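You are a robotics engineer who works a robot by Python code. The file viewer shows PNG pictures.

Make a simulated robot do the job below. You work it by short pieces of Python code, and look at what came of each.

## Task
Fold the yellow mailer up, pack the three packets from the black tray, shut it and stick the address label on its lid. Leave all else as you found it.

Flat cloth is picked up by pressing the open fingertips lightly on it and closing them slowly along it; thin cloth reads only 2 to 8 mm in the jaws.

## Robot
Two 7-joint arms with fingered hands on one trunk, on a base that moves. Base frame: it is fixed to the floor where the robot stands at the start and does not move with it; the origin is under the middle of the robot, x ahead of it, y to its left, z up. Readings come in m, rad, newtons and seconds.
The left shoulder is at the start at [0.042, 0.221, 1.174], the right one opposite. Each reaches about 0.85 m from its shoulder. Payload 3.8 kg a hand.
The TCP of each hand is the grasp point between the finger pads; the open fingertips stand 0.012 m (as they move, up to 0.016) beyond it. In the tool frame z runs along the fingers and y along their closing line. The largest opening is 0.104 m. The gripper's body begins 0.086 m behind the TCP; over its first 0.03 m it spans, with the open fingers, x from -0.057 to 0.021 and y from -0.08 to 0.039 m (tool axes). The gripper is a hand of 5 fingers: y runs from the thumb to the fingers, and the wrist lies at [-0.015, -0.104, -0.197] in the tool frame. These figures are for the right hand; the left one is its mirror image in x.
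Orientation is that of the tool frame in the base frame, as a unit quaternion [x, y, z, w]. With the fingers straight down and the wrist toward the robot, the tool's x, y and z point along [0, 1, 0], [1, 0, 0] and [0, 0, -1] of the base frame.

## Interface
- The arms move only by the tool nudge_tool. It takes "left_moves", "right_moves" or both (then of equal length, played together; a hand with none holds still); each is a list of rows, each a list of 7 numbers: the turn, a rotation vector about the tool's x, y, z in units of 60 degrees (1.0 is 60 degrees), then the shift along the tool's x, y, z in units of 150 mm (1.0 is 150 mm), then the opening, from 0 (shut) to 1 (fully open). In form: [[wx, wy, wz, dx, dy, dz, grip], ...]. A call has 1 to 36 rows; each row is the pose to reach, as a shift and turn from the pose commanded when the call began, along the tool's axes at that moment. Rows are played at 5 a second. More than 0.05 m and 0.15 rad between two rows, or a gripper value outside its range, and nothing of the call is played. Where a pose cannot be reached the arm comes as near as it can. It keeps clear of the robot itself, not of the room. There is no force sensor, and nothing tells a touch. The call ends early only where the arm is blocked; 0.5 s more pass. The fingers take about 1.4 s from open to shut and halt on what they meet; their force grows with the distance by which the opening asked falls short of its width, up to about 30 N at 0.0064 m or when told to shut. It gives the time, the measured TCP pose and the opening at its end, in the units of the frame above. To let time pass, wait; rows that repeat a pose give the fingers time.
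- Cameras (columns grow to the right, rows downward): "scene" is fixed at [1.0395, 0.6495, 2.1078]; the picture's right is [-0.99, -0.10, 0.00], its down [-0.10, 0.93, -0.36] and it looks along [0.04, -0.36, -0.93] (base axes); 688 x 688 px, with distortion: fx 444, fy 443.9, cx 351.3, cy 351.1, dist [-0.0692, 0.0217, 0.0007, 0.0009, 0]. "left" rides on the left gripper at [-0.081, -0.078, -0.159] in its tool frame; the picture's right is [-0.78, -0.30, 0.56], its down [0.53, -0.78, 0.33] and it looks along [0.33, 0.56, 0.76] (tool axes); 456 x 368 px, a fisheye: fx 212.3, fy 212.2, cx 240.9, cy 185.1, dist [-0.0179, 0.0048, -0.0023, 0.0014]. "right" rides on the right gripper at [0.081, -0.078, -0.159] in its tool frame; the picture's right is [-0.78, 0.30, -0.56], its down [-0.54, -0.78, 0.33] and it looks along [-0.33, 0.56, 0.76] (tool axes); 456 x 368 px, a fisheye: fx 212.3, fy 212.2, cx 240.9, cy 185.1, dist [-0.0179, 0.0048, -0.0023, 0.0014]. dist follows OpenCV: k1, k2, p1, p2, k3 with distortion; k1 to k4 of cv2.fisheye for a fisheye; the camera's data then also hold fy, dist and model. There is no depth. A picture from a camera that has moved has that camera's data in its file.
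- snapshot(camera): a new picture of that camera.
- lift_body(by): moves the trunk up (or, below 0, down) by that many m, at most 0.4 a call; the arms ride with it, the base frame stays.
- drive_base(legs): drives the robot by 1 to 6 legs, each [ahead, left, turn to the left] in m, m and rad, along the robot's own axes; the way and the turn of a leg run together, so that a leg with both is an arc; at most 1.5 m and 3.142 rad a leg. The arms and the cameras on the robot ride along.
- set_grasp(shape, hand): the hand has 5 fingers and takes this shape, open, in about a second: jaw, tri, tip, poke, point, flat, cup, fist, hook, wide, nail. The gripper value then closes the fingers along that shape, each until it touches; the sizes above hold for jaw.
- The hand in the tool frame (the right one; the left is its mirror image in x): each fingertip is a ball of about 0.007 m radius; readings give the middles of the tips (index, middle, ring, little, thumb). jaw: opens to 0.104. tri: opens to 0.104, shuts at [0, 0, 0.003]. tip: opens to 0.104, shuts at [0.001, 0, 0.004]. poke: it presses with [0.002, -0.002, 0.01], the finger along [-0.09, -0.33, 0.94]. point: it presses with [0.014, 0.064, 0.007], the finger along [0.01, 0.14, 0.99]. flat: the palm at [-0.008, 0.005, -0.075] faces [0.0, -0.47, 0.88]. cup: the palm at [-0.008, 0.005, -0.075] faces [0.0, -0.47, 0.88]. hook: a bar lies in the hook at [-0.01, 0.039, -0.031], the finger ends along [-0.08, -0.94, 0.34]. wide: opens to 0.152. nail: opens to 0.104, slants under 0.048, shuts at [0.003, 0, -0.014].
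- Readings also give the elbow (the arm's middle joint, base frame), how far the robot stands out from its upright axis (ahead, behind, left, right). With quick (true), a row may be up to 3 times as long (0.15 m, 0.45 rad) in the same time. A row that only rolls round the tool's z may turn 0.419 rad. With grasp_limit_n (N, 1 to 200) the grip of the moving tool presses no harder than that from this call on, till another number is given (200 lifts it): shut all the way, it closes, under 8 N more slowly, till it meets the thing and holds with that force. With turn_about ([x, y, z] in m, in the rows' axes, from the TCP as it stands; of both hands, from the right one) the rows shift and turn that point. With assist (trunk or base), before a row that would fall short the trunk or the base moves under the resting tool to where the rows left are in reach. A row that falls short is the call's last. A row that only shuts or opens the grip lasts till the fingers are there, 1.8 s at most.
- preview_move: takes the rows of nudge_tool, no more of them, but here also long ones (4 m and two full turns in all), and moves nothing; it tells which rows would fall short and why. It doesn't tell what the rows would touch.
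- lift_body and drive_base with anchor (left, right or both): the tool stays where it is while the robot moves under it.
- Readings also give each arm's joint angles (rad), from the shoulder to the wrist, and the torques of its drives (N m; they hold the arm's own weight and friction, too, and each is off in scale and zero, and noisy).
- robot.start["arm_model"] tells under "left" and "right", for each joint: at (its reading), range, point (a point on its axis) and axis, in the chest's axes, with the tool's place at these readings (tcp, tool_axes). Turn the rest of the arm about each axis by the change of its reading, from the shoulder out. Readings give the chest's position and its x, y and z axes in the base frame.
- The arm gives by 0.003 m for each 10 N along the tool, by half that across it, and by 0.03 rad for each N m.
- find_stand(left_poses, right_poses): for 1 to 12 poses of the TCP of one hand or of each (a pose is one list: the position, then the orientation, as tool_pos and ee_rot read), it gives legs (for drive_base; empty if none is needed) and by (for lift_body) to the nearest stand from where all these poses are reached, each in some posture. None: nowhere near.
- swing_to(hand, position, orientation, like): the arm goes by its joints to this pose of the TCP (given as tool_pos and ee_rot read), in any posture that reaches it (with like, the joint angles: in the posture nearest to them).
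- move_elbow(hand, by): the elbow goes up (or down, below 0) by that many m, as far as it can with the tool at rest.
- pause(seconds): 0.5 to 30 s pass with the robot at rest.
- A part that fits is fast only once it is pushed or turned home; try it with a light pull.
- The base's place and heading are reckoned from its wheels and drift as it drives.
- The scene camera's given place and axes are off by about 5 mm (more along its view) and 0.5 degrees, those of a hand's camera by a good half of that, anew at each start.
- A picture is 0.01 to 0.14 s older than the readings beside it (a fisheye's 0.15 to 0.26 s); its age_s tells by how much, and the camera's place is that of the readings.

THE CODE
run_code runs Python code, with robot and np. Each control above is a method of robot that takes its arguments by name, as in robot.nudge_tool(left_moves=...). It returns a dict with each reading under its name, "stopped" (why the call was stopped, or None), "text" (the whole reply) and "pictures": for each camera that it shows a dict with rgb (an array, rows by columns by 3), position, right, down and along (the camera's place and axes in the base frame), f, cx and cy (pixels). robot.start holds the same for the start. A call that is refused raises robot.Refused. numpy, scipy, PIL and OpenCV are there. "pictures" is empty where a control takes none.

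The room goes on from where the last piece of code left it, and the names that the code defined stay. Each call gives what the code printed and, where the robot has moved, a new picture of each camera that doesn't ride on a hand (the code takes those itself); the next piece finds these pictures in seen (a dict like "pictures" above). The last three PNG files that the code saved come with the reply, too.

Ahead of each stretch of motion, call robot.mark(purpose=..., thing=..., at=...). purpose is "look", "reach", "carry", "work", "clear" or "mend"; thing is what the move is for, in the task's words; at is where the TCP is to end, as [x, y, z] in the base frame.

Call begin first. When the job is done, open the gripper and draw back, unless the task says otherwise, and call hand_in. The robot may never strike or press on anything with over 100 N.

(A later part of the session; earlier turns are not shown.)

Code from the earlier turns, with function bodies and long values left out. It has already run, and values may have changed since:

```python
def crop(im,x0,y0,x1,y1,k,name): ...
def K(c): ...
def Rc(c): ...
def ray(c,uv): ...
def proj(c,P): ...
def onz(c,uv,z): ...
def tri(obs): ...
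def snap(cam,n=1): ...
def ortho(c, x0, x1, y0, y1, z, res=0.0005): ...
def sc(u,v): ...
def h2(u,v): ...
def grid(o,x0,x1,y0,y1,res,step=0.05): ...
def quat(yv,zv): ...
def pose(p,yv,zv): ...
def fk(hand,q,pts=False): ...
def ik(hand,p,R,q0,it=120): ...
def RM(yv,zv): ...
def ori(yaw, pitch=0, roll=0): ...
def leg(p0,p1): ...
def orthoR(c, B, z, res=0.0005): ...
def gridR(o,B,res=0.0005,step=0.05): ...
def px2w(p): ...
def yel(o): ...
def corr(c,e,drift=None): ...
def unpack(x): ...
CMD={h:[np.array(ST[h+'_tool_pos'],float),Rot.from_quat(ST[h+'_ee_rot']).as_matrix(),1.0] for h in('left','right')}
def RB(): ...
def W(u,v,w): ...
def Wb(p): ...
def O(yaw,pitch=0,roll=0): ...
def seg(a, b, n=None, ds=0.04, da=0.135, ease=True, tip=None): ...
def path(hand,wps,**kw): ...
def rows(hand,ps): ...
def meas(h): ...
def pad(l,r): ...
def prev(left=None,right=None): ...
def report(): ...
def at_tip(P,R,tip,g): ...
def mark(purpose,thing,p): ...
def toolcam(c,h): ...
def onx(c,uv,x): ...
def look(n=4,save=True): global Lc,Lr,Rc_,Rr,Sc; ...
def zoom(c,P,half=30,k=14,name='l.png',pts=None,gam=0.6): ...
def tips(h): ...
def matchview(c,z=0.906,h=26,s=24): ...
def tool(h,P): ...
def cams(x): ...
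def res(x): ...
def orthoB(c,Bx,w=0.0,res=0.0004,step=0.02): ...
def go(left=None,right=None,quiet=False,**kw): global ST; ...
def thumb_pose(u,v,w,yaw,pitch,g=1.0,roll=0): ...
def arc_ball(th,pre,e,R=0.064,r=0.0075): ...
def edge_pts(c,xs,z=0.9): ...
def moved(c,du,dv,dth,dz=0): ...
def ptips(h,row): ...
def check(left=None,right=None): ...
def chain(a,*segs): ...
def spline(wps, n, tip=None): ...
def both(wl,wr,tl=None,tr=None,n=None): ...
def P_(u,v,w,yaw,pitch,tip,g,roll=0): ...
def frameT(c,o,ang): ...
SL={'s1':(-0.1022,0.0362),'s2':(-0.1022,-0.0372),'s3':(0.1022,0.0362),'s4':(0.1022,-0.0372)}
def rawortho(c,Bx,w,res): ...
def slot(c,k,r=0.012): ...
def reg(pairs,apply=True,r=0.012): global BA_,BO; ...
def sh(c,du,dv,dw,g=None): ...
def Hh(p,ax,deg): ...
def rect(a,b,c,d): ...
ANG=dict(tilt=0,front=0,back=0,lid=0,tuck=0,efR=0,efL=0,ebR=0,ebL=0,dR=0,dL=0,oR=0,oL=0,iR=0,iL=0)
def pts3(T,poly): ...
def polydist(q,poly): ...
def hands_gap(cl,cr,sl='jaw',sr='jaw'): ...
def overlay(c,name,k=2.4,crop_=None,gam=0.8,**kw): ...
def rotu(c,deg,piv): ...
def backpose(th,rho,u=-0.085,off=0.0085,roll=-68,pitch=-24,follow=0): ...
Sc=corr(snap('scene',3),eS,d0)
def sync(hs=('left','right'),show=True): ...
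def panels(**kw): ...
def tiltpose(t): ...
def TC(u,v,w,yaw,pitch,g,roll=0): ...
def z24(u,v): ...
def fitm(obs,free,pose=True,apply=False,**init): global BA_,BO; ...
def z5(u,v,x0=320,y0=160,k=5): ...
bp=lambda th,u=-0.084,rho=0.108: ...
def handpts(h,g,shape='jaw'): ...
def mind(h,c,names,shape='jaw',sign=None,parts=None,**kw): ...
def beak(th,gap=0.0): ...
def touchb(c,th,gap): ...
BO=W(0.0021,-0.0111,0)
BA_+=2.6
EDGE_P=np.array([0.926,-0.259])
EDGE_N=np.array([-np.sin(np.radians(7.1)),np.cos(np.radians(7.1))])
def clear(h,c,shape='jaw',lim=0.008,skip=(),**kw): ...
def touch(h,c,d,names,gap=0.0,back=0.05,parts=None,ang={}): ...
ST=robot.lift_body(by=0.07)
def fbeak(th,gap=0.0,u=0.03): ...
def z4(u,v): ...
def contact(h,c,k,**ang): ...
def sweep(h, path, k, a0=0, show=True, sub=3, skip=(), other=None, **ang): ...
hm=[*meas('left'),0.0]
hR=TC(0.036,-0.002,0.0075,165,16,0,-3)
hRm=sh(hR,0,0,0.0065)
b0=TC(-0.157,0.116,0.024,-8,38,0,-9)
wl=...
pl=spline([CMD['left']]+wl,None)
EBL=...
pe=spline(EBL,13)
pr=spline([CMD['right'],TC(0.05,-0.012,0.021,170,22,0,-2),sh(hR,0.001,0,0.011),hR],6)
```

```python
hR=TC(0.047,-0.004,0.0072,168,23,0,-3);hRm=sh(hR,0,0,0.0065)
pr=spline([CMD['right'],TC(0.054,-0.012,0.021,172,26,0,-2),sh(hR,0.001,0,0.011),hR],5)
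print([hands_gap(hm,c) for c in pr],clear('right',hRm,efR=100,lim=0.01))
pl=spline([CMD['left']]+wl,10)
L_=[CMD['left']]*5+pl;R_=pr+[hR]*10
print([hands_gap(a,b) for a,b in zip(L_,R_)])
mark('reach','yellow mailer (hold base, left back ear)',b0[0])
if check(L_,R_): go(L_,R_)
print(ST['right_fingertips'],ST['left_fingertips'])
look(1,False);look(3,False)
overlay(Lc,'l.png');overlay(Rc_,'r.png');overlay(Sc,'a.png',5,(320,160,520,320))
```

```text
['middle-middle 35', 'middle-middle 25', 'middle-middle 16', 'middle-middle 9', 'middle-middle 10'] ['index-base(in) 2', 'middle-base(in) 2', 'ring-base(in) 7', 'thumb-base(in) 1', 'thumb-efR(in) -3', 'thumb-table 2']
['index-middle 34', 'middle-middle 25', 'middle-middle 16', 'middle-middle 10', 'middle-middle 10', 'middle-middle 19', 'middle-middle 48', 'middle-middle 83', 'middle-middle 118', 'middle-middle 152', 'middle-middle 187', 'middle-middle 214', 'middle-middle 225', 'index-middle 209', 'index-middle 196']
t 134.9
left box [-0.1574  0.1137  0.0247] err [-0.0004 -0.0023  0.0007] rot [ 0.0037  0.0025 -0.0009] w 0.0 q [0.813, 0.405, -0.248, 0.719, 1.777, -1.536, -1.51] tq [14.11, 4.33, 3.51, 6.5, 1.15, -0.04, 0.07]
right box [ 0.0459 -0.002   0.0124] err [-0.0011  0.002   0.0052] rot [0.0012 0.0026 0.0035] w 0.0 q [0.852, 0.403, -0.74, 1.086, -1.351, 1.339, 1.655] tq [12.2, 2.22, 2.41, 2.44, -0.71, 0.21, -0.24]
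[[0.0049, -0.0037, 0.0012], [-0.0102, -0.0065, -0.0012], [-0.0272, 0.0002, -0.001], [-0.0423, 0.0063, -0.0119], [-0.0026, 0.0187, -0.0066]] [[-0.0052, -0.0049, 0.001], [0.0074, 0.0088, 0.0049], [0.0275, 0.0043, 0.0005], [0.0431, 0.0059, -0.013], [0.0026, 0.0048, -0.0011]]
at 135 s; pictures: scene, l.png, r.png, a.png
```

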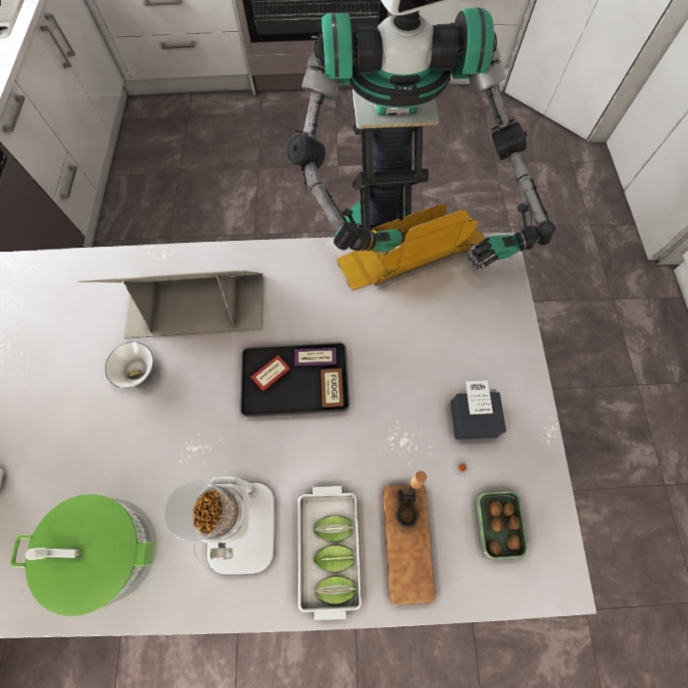

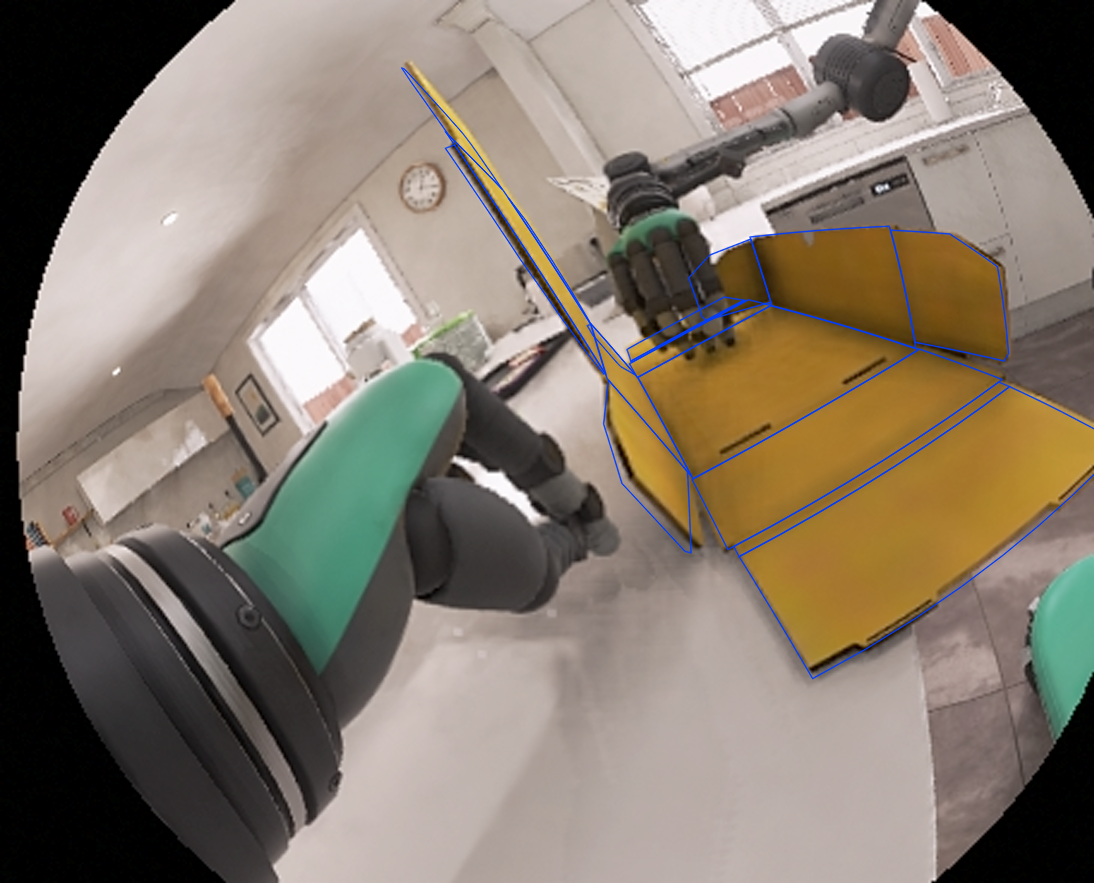

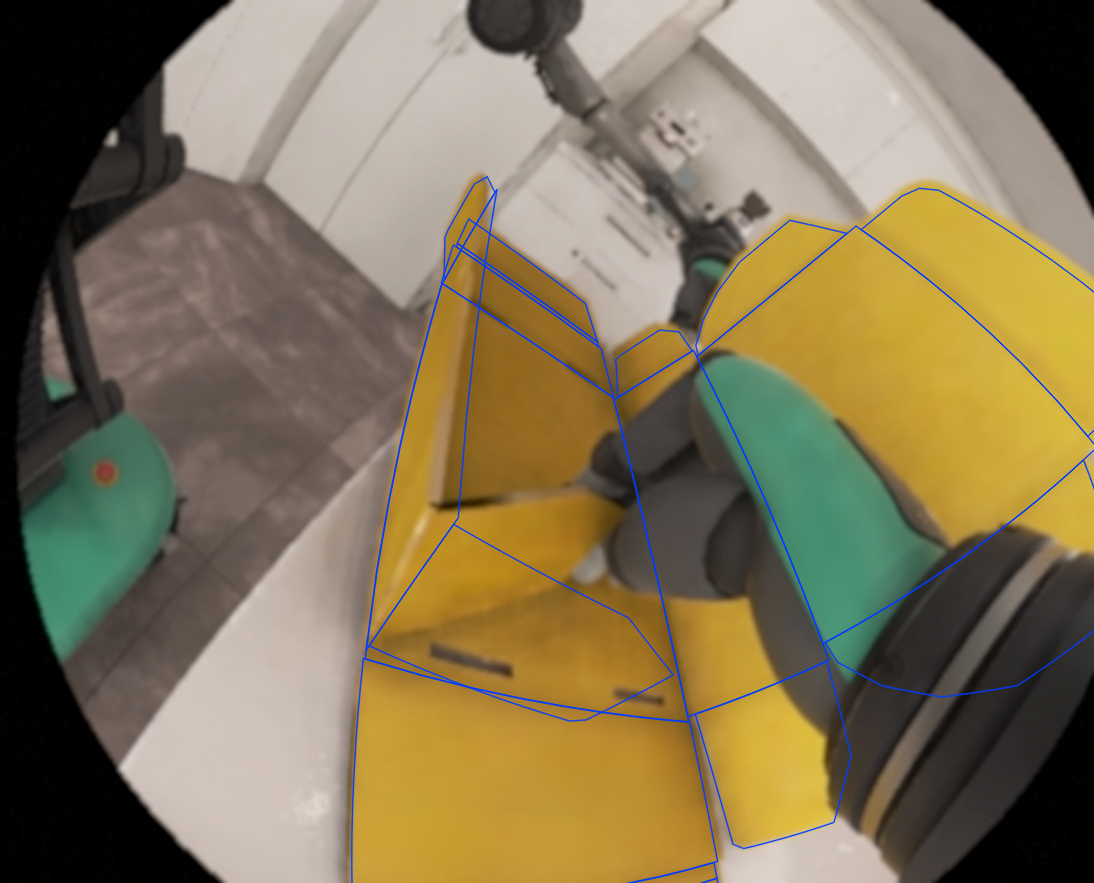

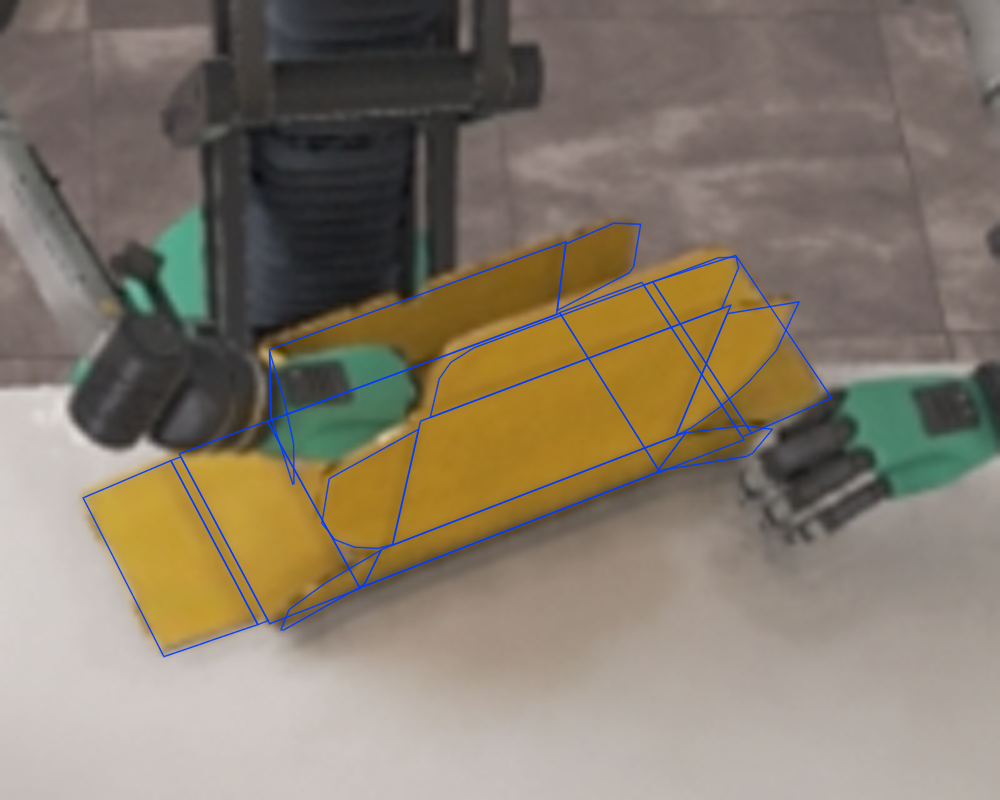

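```python
hR=sh(hR,0,0,-0.002)
mark('work','yellow mailer (fold left back ear)',pe[-1][0])
if check(pe,[hR]*len(pe)): go(pe,[hR]*len(pe))
print(ST['right_fingertips'],ST['left_fingertips'])
look(1,False);look(3,False)
ANG.update(efR=110)
overlay(Lc,'l.png',ebL=145);overlay(Rc_,'r.png',ebL=145);overlay(Sc,'a.png',5,(320,160,520,320),ebL=145)
```

```text
t 138.9
left box [-0.0636  0.0098  0.0184] err [-0.0016 -0.0002 -0.0016] rot [ 0.0021  0.0059 -0.004 ] w 0.0 q [0.143, 0.351, -0.204, 1.73, 1.503, -0.901, -1.445] tq [9.17, 1.69, 2.97, 7.0, 0.83, 0.53, 0.04]
right box [ 0.0463 -0.0021  0.0123] err [-0.0007  0.0019  0.0071] rot [0.0039 0.0064 0.002 ] w 0.0 q [0.852, 0.403, -0.74, 1.086, -1.347, 1.339, 1.653] tq [10.45, 2.83, 1.8, 1.95, -1.21, -0.15, -0.29]
[[0.0042, -0.0023, 0.0009], [-0.0102, -0.0065, -0.0012], [-0.0272, 0.0002, -0.001], [-0.0423, 0.0063, -0.0119], [-0.0017, 0.0204, -0.0088]] [[-0.0052, -0.0049, 0.001], [0.0074, 0.0088, 0.0049], [0.027, 0.003, -0.0001], [0.0431, 0.0059, -0.013], [0.0026, 0.0048, -0.0011]]
at 139 s; pictures: scene, l.png, r.png, a.png
```

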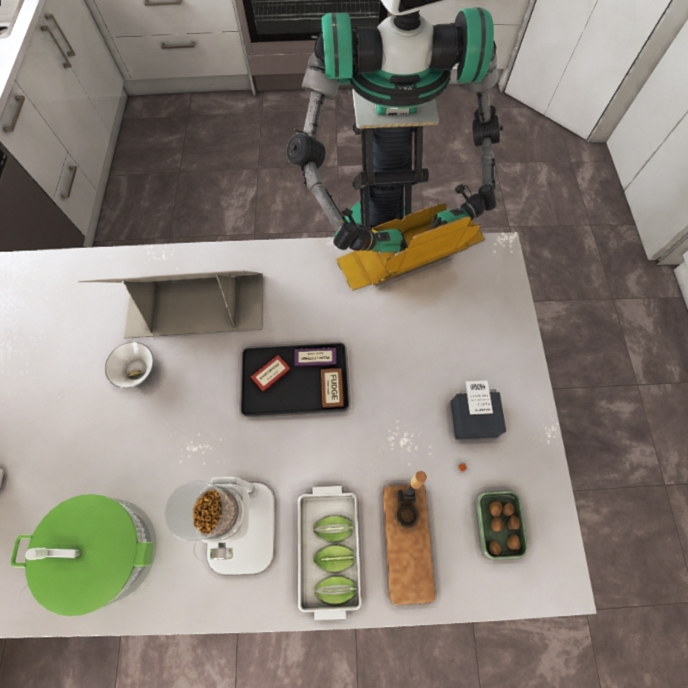

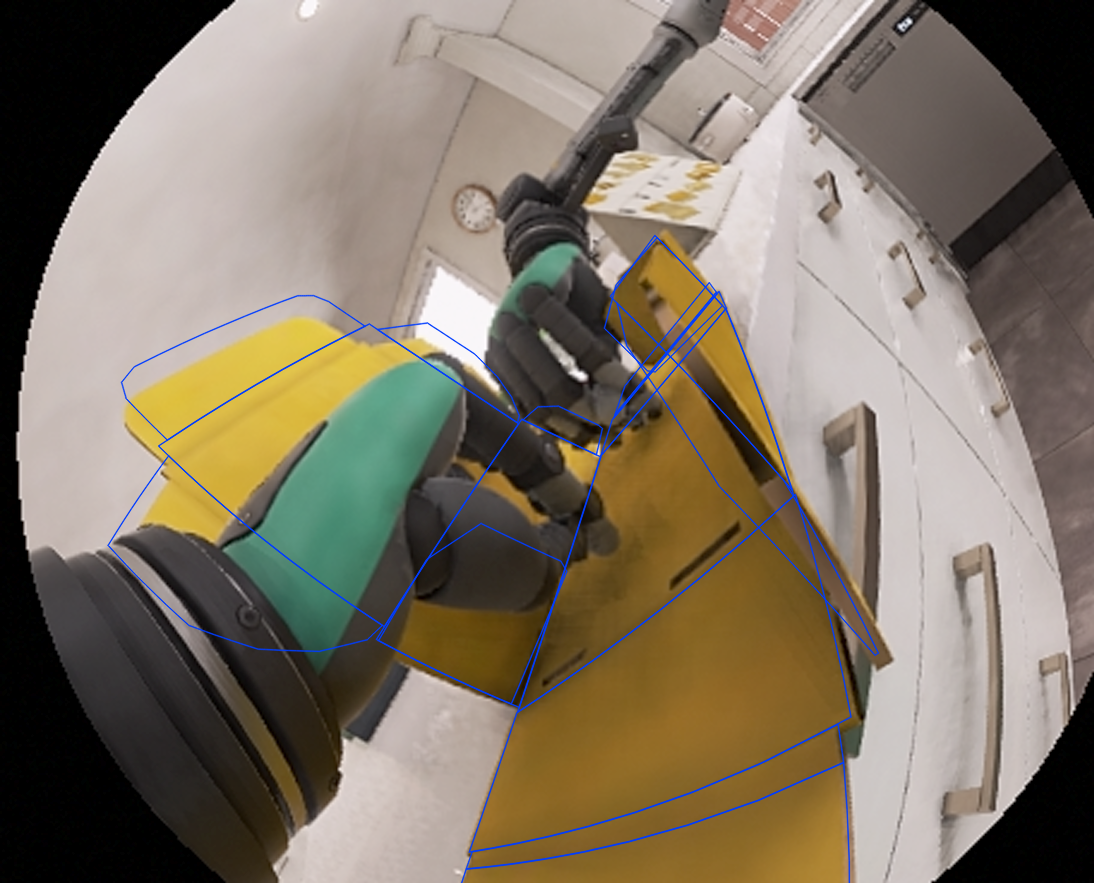

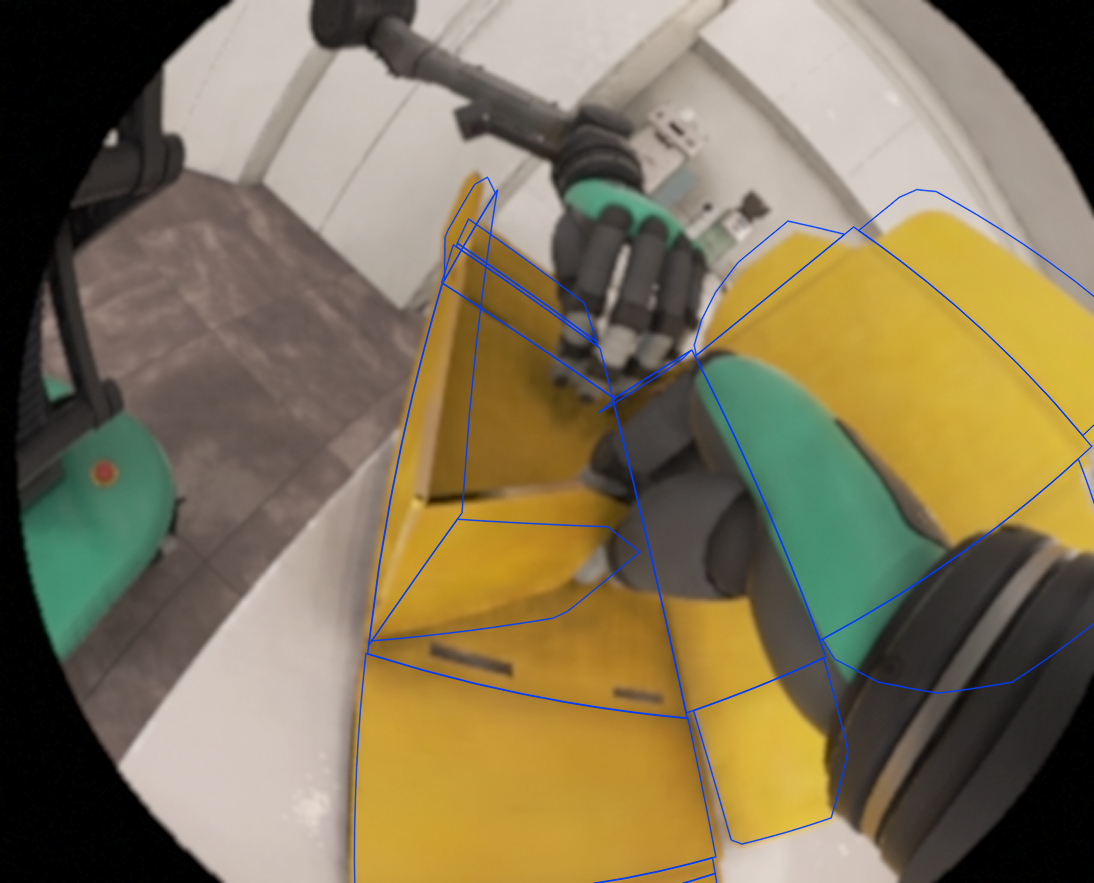

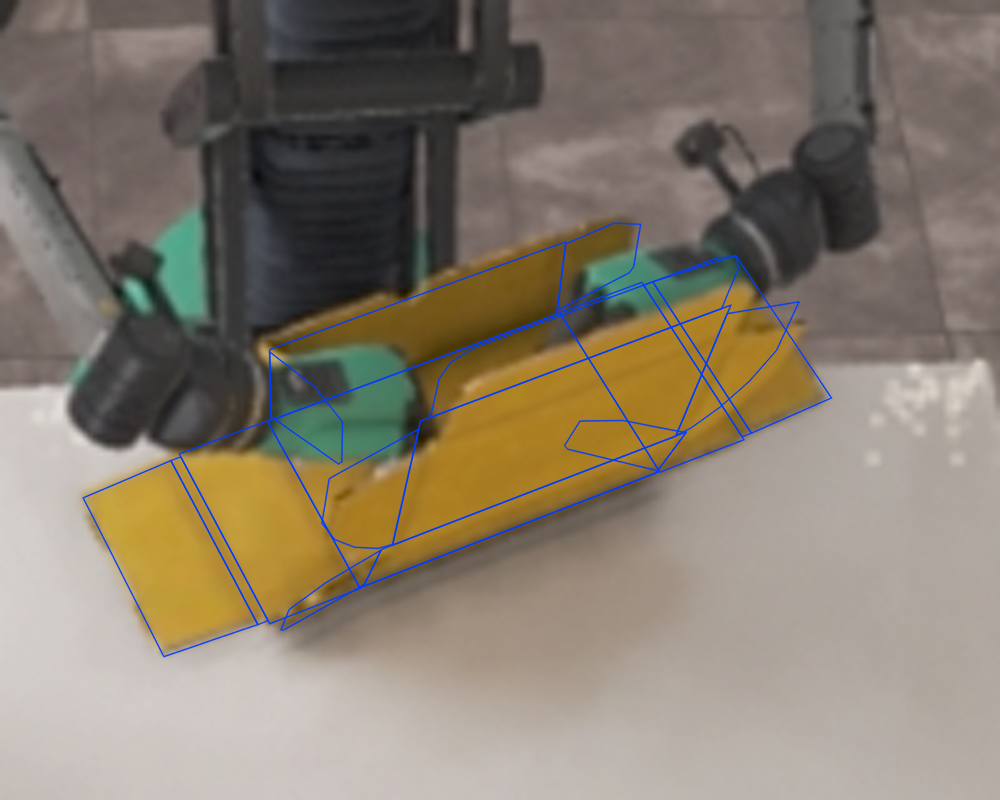

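```python
hR2=TC(0.048,0.009,0.0065,174,6,0.05,-2);hR2m=sh(hR2,0,0,0.006)
print(clear('right',hR2m,efR=90,lim=0.015),clear('right',hR2m,efR=110,lim=0.015,skip=('base','table')))
lp=sh(CMD['left'],0,0,-0.011)
a=TC(0.046,0.010,0.022,172,16,0.0,-2);b=TC(0.047,0.011,0.026,174,8,0.12,-2)
R_=[hR,hR,sh(hR,0,0.003,0.014),a,b,b,b,sh(hR2,0,0.001,0.014),sh(hR2,0,0,0.006),hR2]
L_=[sh(lp,0,0,0.005)]+[lp]*9
print([hands_gap(x,y) for x,y in zip(L_,R_)],clear('left',lp,ebL=145,skip=('ebL',)))
mark('mend','yellow mailer (free right front ear from thumb)',hR2[0])
if check(L_,R_): go(L_,R_)
print(ST['right_fingertips'],ST['left_fingertips'])
look(1,False);look(3,False)
ANG.update(efR=85)
overlay(Lc,'l.png',ebL=145);overlay(Rc_,'r.png',ebL=145);overlay(Sc,'a.png',5,(320,160,520,320),ebL=145)
```

```text
['index-base(in) 1', 'middle-base(in) 1', 'ring-base(in) 5', 'thumb-base(in) -1', 'little-back(in) 14', 'thumb-table 1'] ['little-back(in) 14', 'thumb-efR(in) 11']
['middle-middle 70', 'middle-middle 71', 'middle-middle 71', 'middle-middle 66', 'middle-middle 56', 'middle-middle 56', 'middle-middle 56', 'middle-middle 57', 'middle-middle 56', 'middle-middle 56'] ['index-base(in) -3', 'middle-base(in) 1', 'thumb-base(in) -4', 'thumb-table -2']
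t 141.4
left box [-0.0625  0.0089  0.0137] err [-0.0005 -0.0011  0.0047] rot [ 0.0036 -0.0037 -0.0005] w 0.0 q [0.138, 0.342, -0.202, 1.712, 1.517, -0.897, -1.475] tq [5.21, 2.64, 1.09, 3.77, -0.37, -0.32, -0.06]
right box [0.0474 0.0078 0.0105] err [-0.0006 -0.0012  0.004 ] rot [-0.0009 -0.0003 -0.0034] w 0.0 q [1.019, 0.344, -0.913, 1.037, -1.536, 1.396, 1.763] tq [14.3, 0.5, 3.21, 2.93, 0.04, -0.09, -0.11]
[[0.0059, -0.0034, -0.0009], [-0.01, -0.0066, -0.0033], [-0.0279, 0.0102, -0.0005], [-0.0425, 0.0122, -0.0116], [-0.0015, 0.0177, -0.009]] [[-0.0065, -0.0034, 0.0018], [0.0115, 0.0042, 0.0056], [0.0269, -0.0005, -0.0005], [0.0415, 0.0019, -0.0134], [0.0038, -0.0002, 0.0005]]
at 142 s; pictures: scene, l.png, r.png, a.png
```

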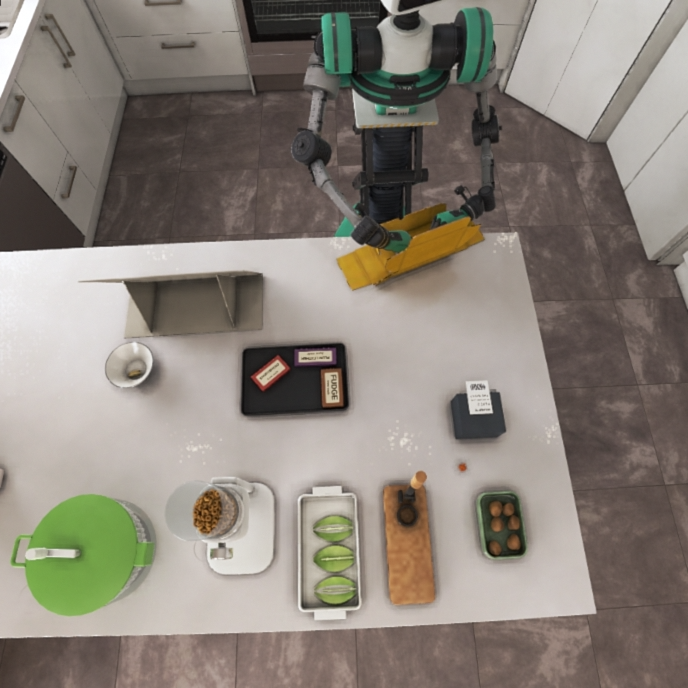

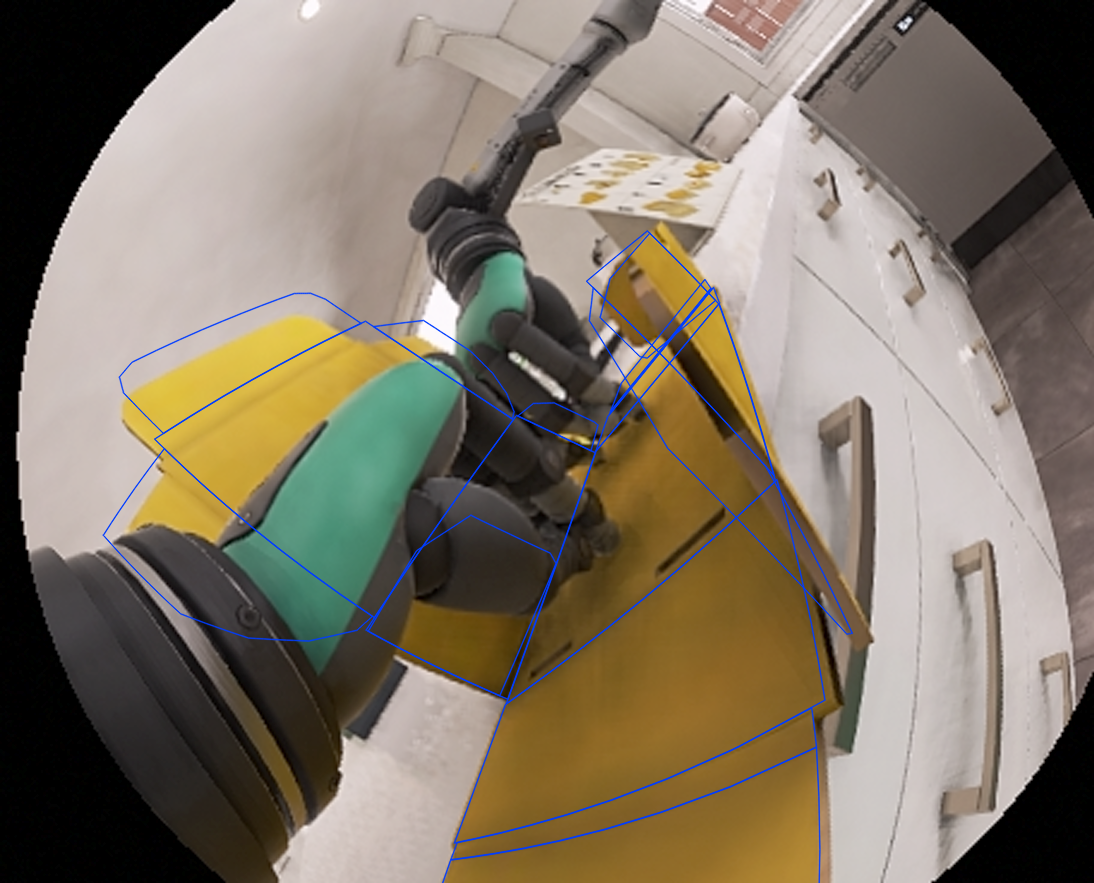

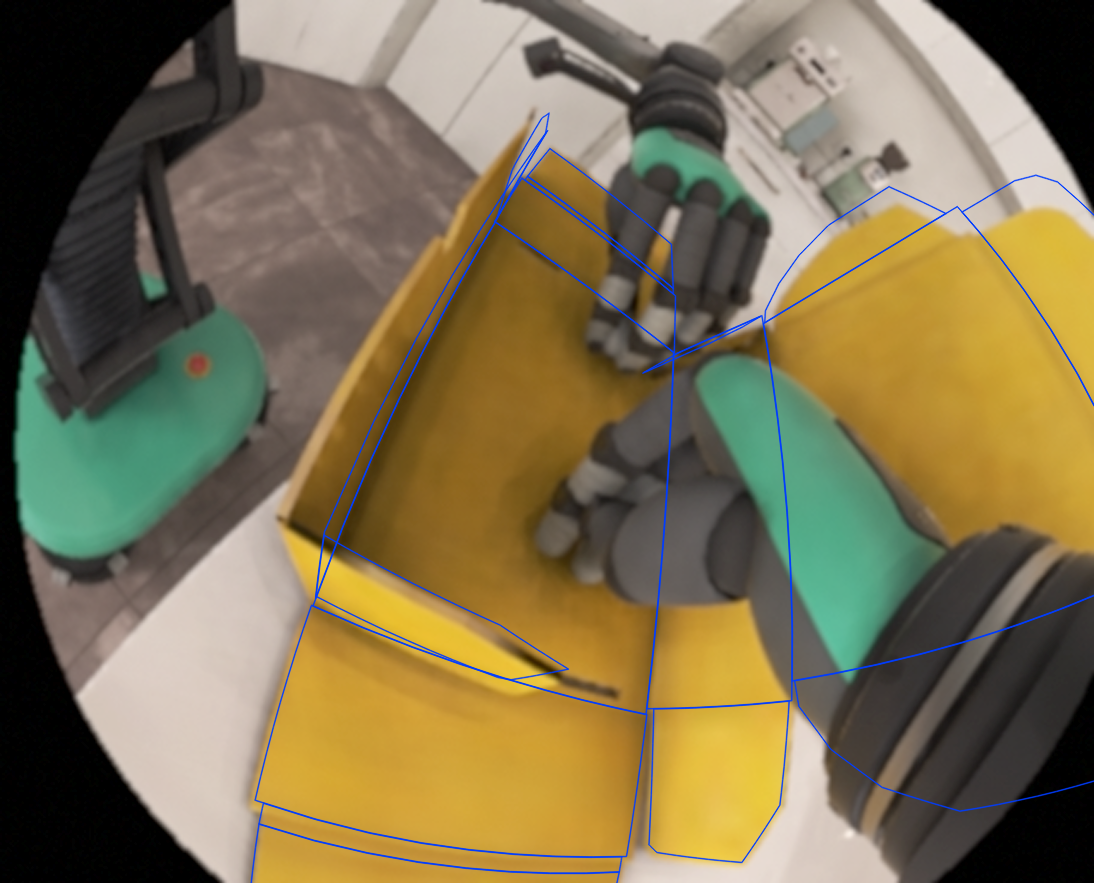

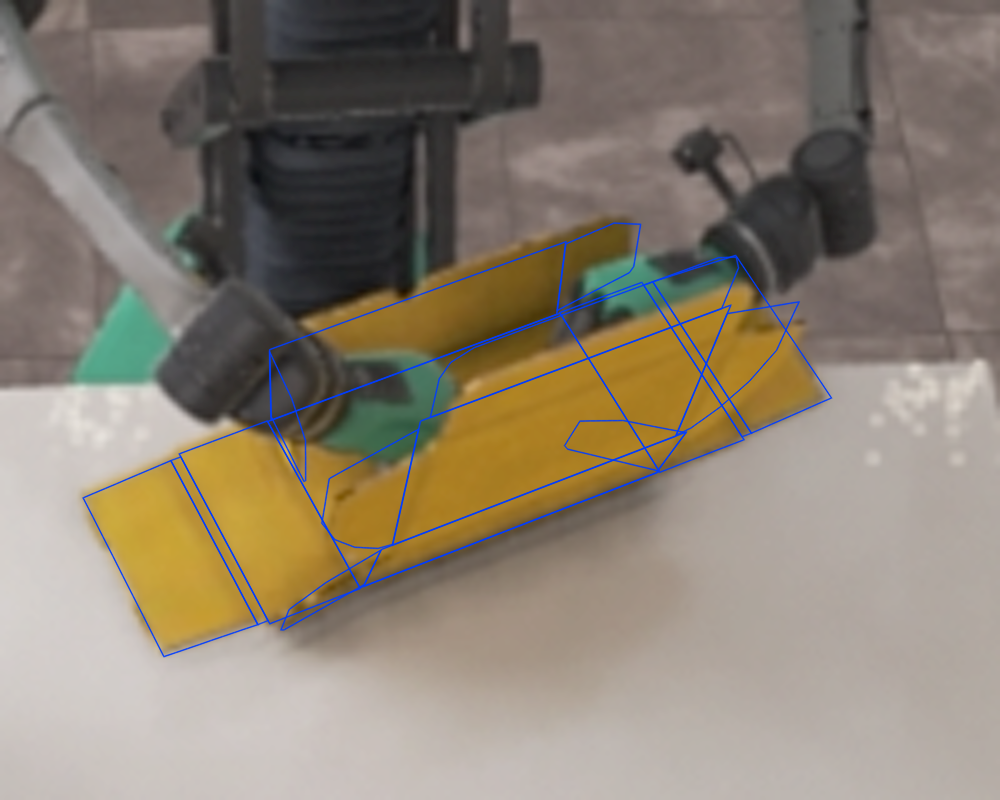

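```python
look(3,False)
obs=[(Rc_,'front',(.1055,-.133),z24(283,517)),(Rc_,'front',(.1055,-.069),z24(310,600)),(Rc_,'oR',(.171,-.0695),z24(252,802)),(Rc_,'efR',(.169,-.1145),z24(558,680)),(Rc_,'efR',(.145,-.128),z24(480,640)),
(Rc_,'base',SL['s3'],z24(592,687)),(Lc,'base',SL['s1'],z24(552,661)),(Lc,'base',SL['s2'],z24(691,542)),(Lc,'front',(.1055,-.133),z24(660,226)),(Lc,'back',(-.1055,.131),z24(396,656)),(Lc,'lid',(-.098,.265),z24(160,455)),(Rc_,'lid',(-.098,.265),z24(968,237)),
(Rc_,'ebR',(.169,.1135),z24(741,862)),(Rc_,'iL',(-.241,.063),z24(670,240)),(Lc,'oL',(-.171,.0685),z24(453,845))]
r=fitm(obs,['front','back','lid','efR'],apply=True);ANG.update(front=float(r['front']),efR=float(r['efR']),ebL=85)
hRm=[*meas('right'),0.0]
f0=TC(-0.148,-0.118,0.022,70,45,0)
wl=[sh(CMD['left'],-0.006,-0.004,0.014),TC(-0.13,-0.008,0.027,14,40,0,8),TC(-0.198,-0.05,0.03,35,42,0,2),TC(-0.20,-0.11,0.026,56,44,0),f0]
pl=spline([CMD['left']]+wl,None)
for c in pl: print(Wb(c[0]),clear('left',c,lim=0.012,ebL=60))
EFL=[f0,TC(-0.149,-0.078,0.021,70,45,0),TC(-0.149,-0.043,0.021,58,42,0),TC(-0.128,-0.022,0.021,34,37,0),TC(-0.095,-0.018,0.021,12,33,0),TC(-0.066,-0.030,0.021,2,32,0)]
pe=spline(EFL,13)
sweep('left',[f0]+pe,'efL',a0=-8,front=84,other=hRm);print(check(pl+pe))
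```

```text
du,dv mm, turn [ 0.7 -0.3  0.1] {'front': np.float64(75.7), 'back': np.float64(62.0), 'lid': np.float64(26.3), 'efR': np.float64(81.4)} res [ 3.7  1.1  0.4  1.6  6.7  2.4  0.5  0.5  2.5 11.4  5.9  3.8  1.5  1.7  1.8]
[-0.0729  0.0045  0.0239] ['thumb-base(in) 11']
[-0.1124 -0.0031  0.0264] ['little-ebL(in) -8', 'ring-ebL(in) 8']
[-0.1449 -0.0146  0.0278] ['ring-ebL(out) 7']
[-0.1713 -0.0272  0.0291] []
[-0.1915 -0.0416  0.0299] []
[-0.2024 -0.0602  0.0298] []
[-0.2072 -0.0846  0.0286] []
[-0.2044 -0.1051  0.0268] []
[-0.1906 -0.1138  0.025 ] []
[-0.1623 -0.1182  0.0229] ['middle-efL(out) 11']
[-0.148 -0.118  0.022] ['middle-efL(out) 12', 'ring-efL(out) 11']
0 [-0.148 -0.118  0.022] efL -8 ring 17 at [-0.174  -0.1075  0.0402] [] index-index 195
1 [-0.1486 -0.0976  0.0214] efL -7 middle -0 at [-0.1567 -0.0877  0.0378] [] index-middle 185
2 [-0.1495 -0.0668  0.021 ] efL 27 middle -0 at [-0.157  -0.0563  0.0373] [] index-middle 169
3 [-0.1504 -0.0485  0.021 ] efL 43 middle -0 at [-0.1565 -0.0368  0.0372] [] index-middle 162
4 [-0.1463 -0.0385  0.021 ] efL 54 index 0 at [-0.1392 -0.039   0.0203] [] index-middle 155
5 [-0.141 -0.032  0.021] efL 63 index 0 at [-0.1341 -0.0332  0.0202] [] index-middle 148
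6 [-0.1356 -0.0272  0.021 ] efL 71 index 0 at [-0.1288 -0.0292  0.0201] [] index-middle 142
7 [-0.1299 -0.0232  0.021 ] efL 78 index -0 at [-0.1234 -0.0259  0.02  ] [] middle-middle 135
8 [-0.1233 -0.0195  0.021 ] efL 86 index 0 at [-0.1172 -0.0229  0.0199] [] middle-middle 126
9 [-0.1147 -0.0171  0.021 ] efL 96 index 0 at [-0.109  -0.0211  0.0199] ['middle-ebL(out) 4', 'ring-ebL(out) 2'] middle-middle 115
10 [-0.1044 -0.0165  0.021 ] efL 107 index 0 at [-0.0992 -0.0212  0.0198] ['ring-ebL(in) -8'] middle-middle 102
11 [-0.0927 -0.0187  0.021 ] efL 120 index 0 at [-0.0881 -0.0239  0.0197] ['little-ebL(out) -9'] middle-middle 89
12 [-0.0745 -0.026   0.021 ] efL 141 index 0 at [-0.0705 -0.0317  0.0197] [] middle-middle 73
13 [-0.066 -0.03   0.021] efL 150 index 0 at [-0.0622 -0.0359  0.0197] [] middle-middle 66
True
at 146 s; pictures: scene
```

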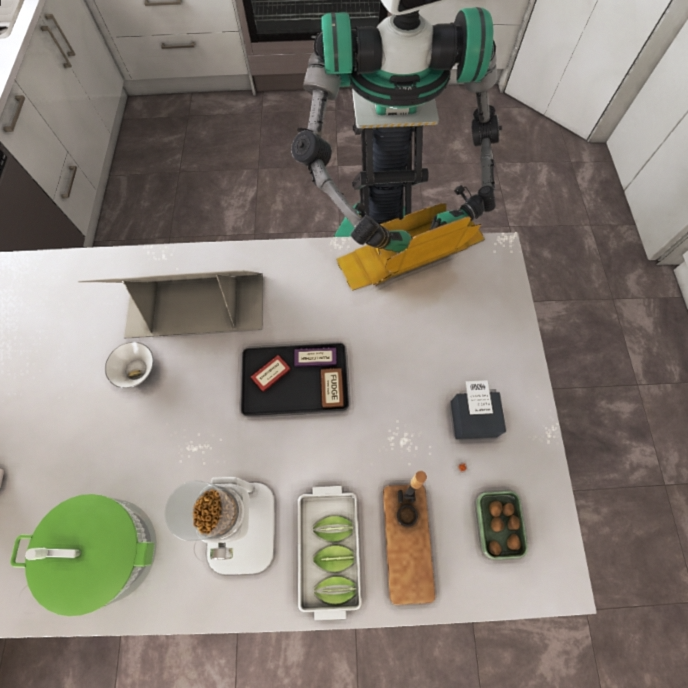

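```python
hR2=sh(hR2,0,0,-0.002)
mark('reach','yellow mailer (left front ear)',f0[0])
if check(pl,[hR2]*len(pl)): go(pl,[hR2]*len(pl))
look(1,False);look(2,False);L1=Lc;R1=Rc_
overlay(Lc,'a.png')
mark('work','yellow mailer (fold left front ear)',pe[-1][0])
if check(pe): go(pe)
look(1,False);look(3,False)
overlay(Lc,'l.png',efL=145,ebL=130);overlay(Rc_,'r.png',efL=145,ebL=130)
```

```text
t 149.4
left box [-0.147  -0.1186  0.0214] err [ 0.001  -0.0006 -0.0006] rot [ 0.0021  0.0023 -0.0025] w 0.0 q [-0.545, 0.476, -0.606, 2.323, 1.782, 0.756, -1.74] tq [0.44, 1.22, 0.98, 8.16, -0.65, -0.32, 0.0]
right box [0.0481 0.0095 0.0126] err [0.0008 0.0002 0.0081] rot [ 0.      0.0024 -0.0017] w 0.0 q [1.011, 0.33, -0.88, 1.03, -1.562, 1.415, 1.758] tq [9.96, -1.36, 0.98, 2.43, -0.23, -0.6, -0.29]
t 152.5
left box [-0.0645 -0.0303  0.0211] err [ 0.0015 -0.0003  0.0001] rot [ 0.0031  0.0019 -0.0004] w 0.0 q [1.07, 0.997, -1.538, 1.798, 2.599, -0.307, -1.546] tq [11.27, 2.85, 7.21, 3.5, 0.34, -0.01, -0.01]
right box [0.0486 0.0085 0.0131] err [ 0.0013 -0.0007  0.0086] rot [-0.0009  0.0041 -0.0005] w 0.0 q [1.011, 0.33, -0.88, 1.031, -1.562, 1.414, 1.759] tq [10.38, -1.16, 1.19, 1.96, -0.5, -0.55, -0.33]
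at 153 s; pictures: scene, a.png, l.png, r.png
```

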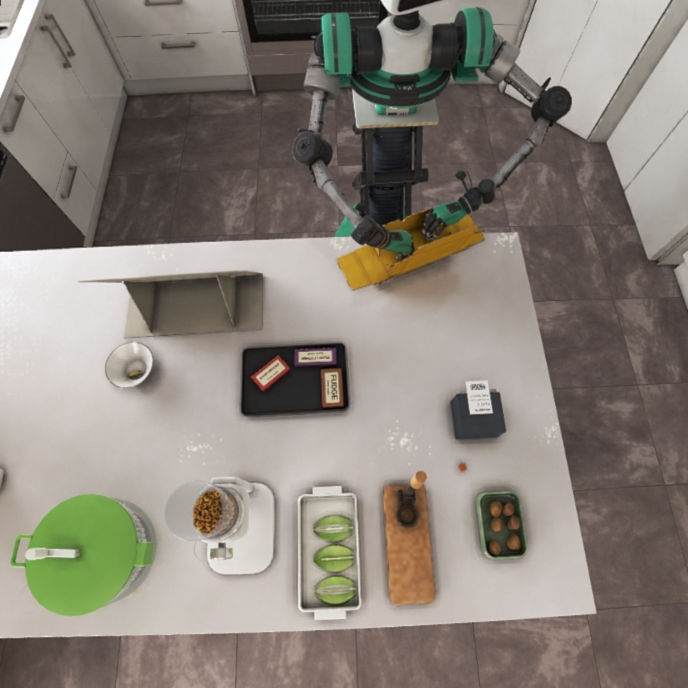

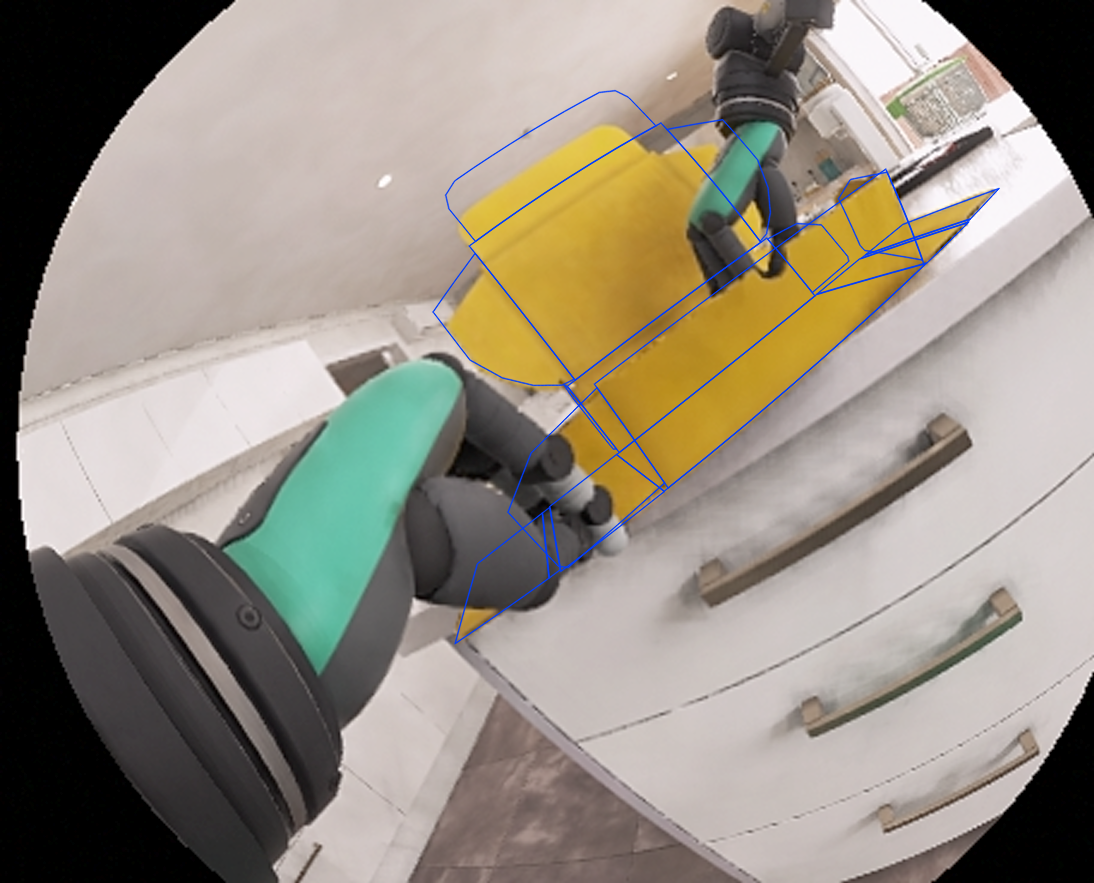

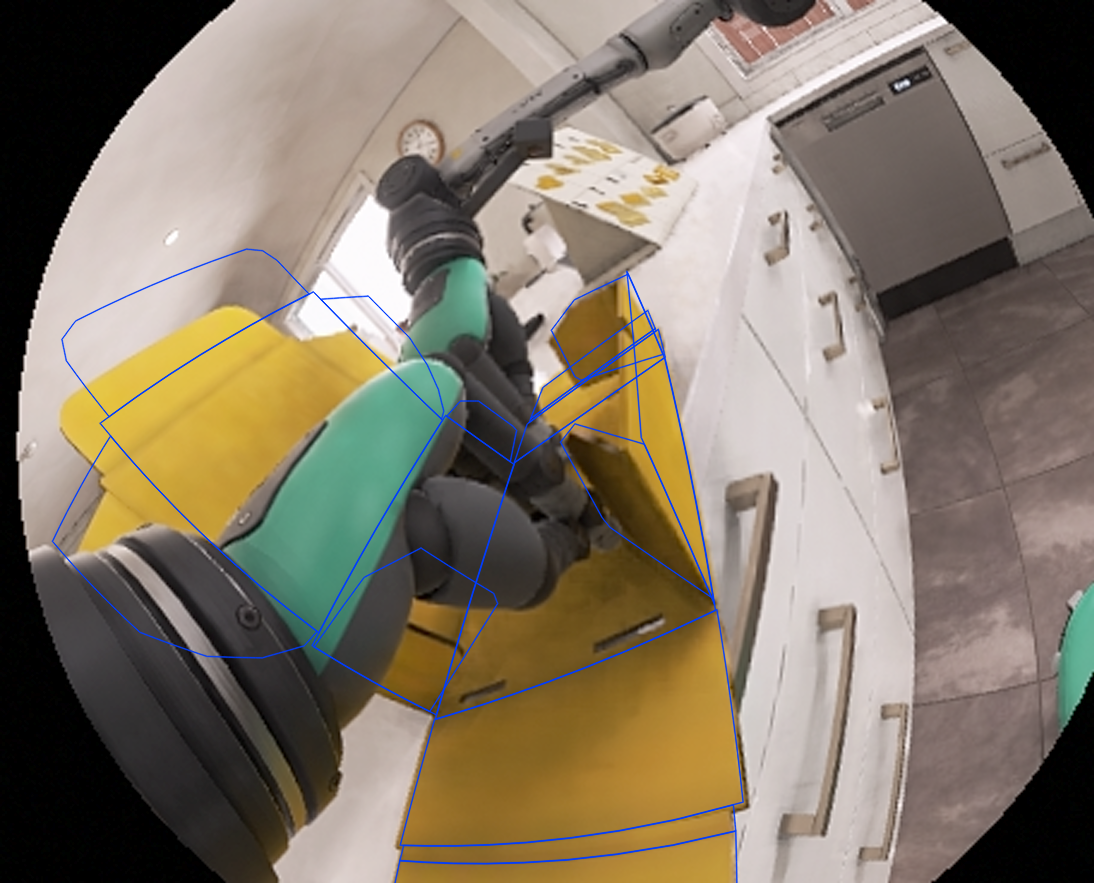

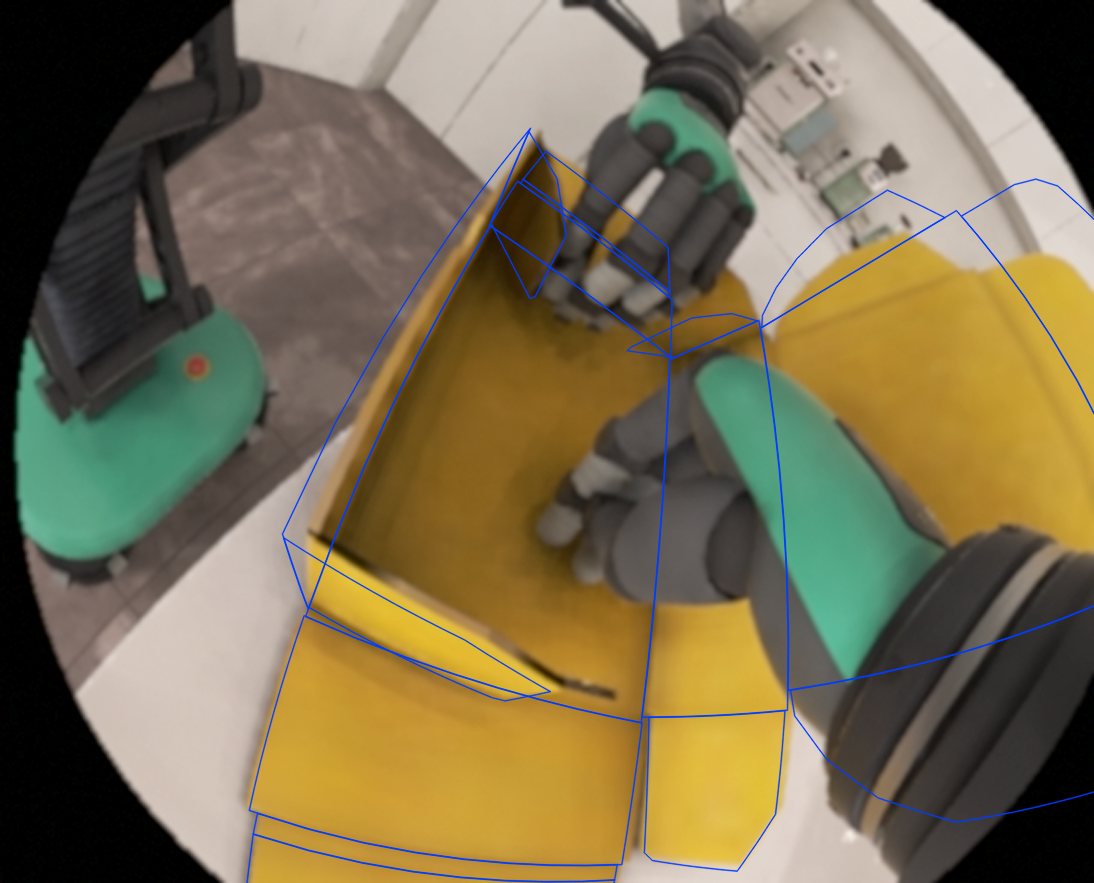

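```python
for g in (1,0.7,0.4,0.1):
    nm,P,r=handpts('left',g)
    for n in ('index','thumb'):
        i=np.where(nm==n)[0][::2];print(g,n,[(int(round(p[1]*1000)),int(round(p[2]*1000)),int(round(rr*1000))) for p,rr in zip(P[i],r[i])])
for u in (-0.32,-0.241,-0.171,-0.108,0,0.108):
    a=(W(u,0,0)[:2]-EDGE_P)@EDGE_N;b=(RB()[:2,1])@EDGE_N;print(u,round(-a/b,4))
print(BO,BA_)
```

```text
1 index [(29, -81, 10), (33, -71, 10), (36, -61, 10), (40, -51, 10), (43, -41, 9), (45, -36, 9), (48, -26, 9), (52, -17, 8), (53, -12, 8), (57, -2, 8)]
1 thumb [(-26, -94, 17), (-29, -85, 16), (-33, -75, 15), (-36, -65, 14), (-40, -55, 13), (-42, -50, 12), (-46, -39, 11), (-50, -29, 10), (-54, -18, 9), (-55, -13, 9), (-58, -2, 8)]
0.7 index [(29, -81, 10), (31, -71, 10), (32, -61, 10), (34, -51, 10), (36, -41, 9), (36, -36, 9), (39, -24, 8), (41, -12, 8), (42, -7, 8), (43, 3, 8)]
0.7 thumb [(-26, -94, 17), (-27, -85, 16), (-29, -75, 15), (-31, -65, 14), (-33, -55, 13), (-34, -50, 12), (-37, -39, 11), (-39, -28, 10), (-42, -18, 9), (-42, -13, 9), (-43, -2, 8)]
0.4 index [(29, -81, 10), (29, -70, 10), (29, -59, 10), (28, -47, 9), (28, -36, 9), (28, -30, 9), (28, -18, 8), (28, -12, 8), (28, -2, 8)]
0.4 thumb [(-26, -94, 17), (-26, -83, 16), (-26, -72, 14), (-27, -61, 13), (-27, -50, 12), (-28, -44, 12), (-28, -34, 10), (-29, -23, 10), (-29, -17, 9), (-29, -7, 8), (-28, 3, 8)]
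0.1 index [(29, -81, 10), (27, -71, 10), (25, -61, 10), (23, -51, 10), (21, -41, 9), (20, -36, 9), (17, -24, 8), (15, -12, 8), (14, -7, 8), (12, 3, 8)]
0.1 thumb [(-26, -94, 17), (-24, -85, 16), (-23, -75, 15), (-22, -65, 14), (-21, -55, 13), (-20, -50, 12), (-19, -39, 11), (-18, -28, 10), (-17, -17, 9), (-16, -12, 9), (-14, -2, 8)]
-0.32 0.0639
-0.241 0.0321
-0.171 0.0039
-0.108 -0.0215
0 -0.0649
0.108 -0.1084
[ 0.9325 -0.1975  0.9   ] 29.030131504473072
at 153 s; pictures: none, as the robot has not moved
```

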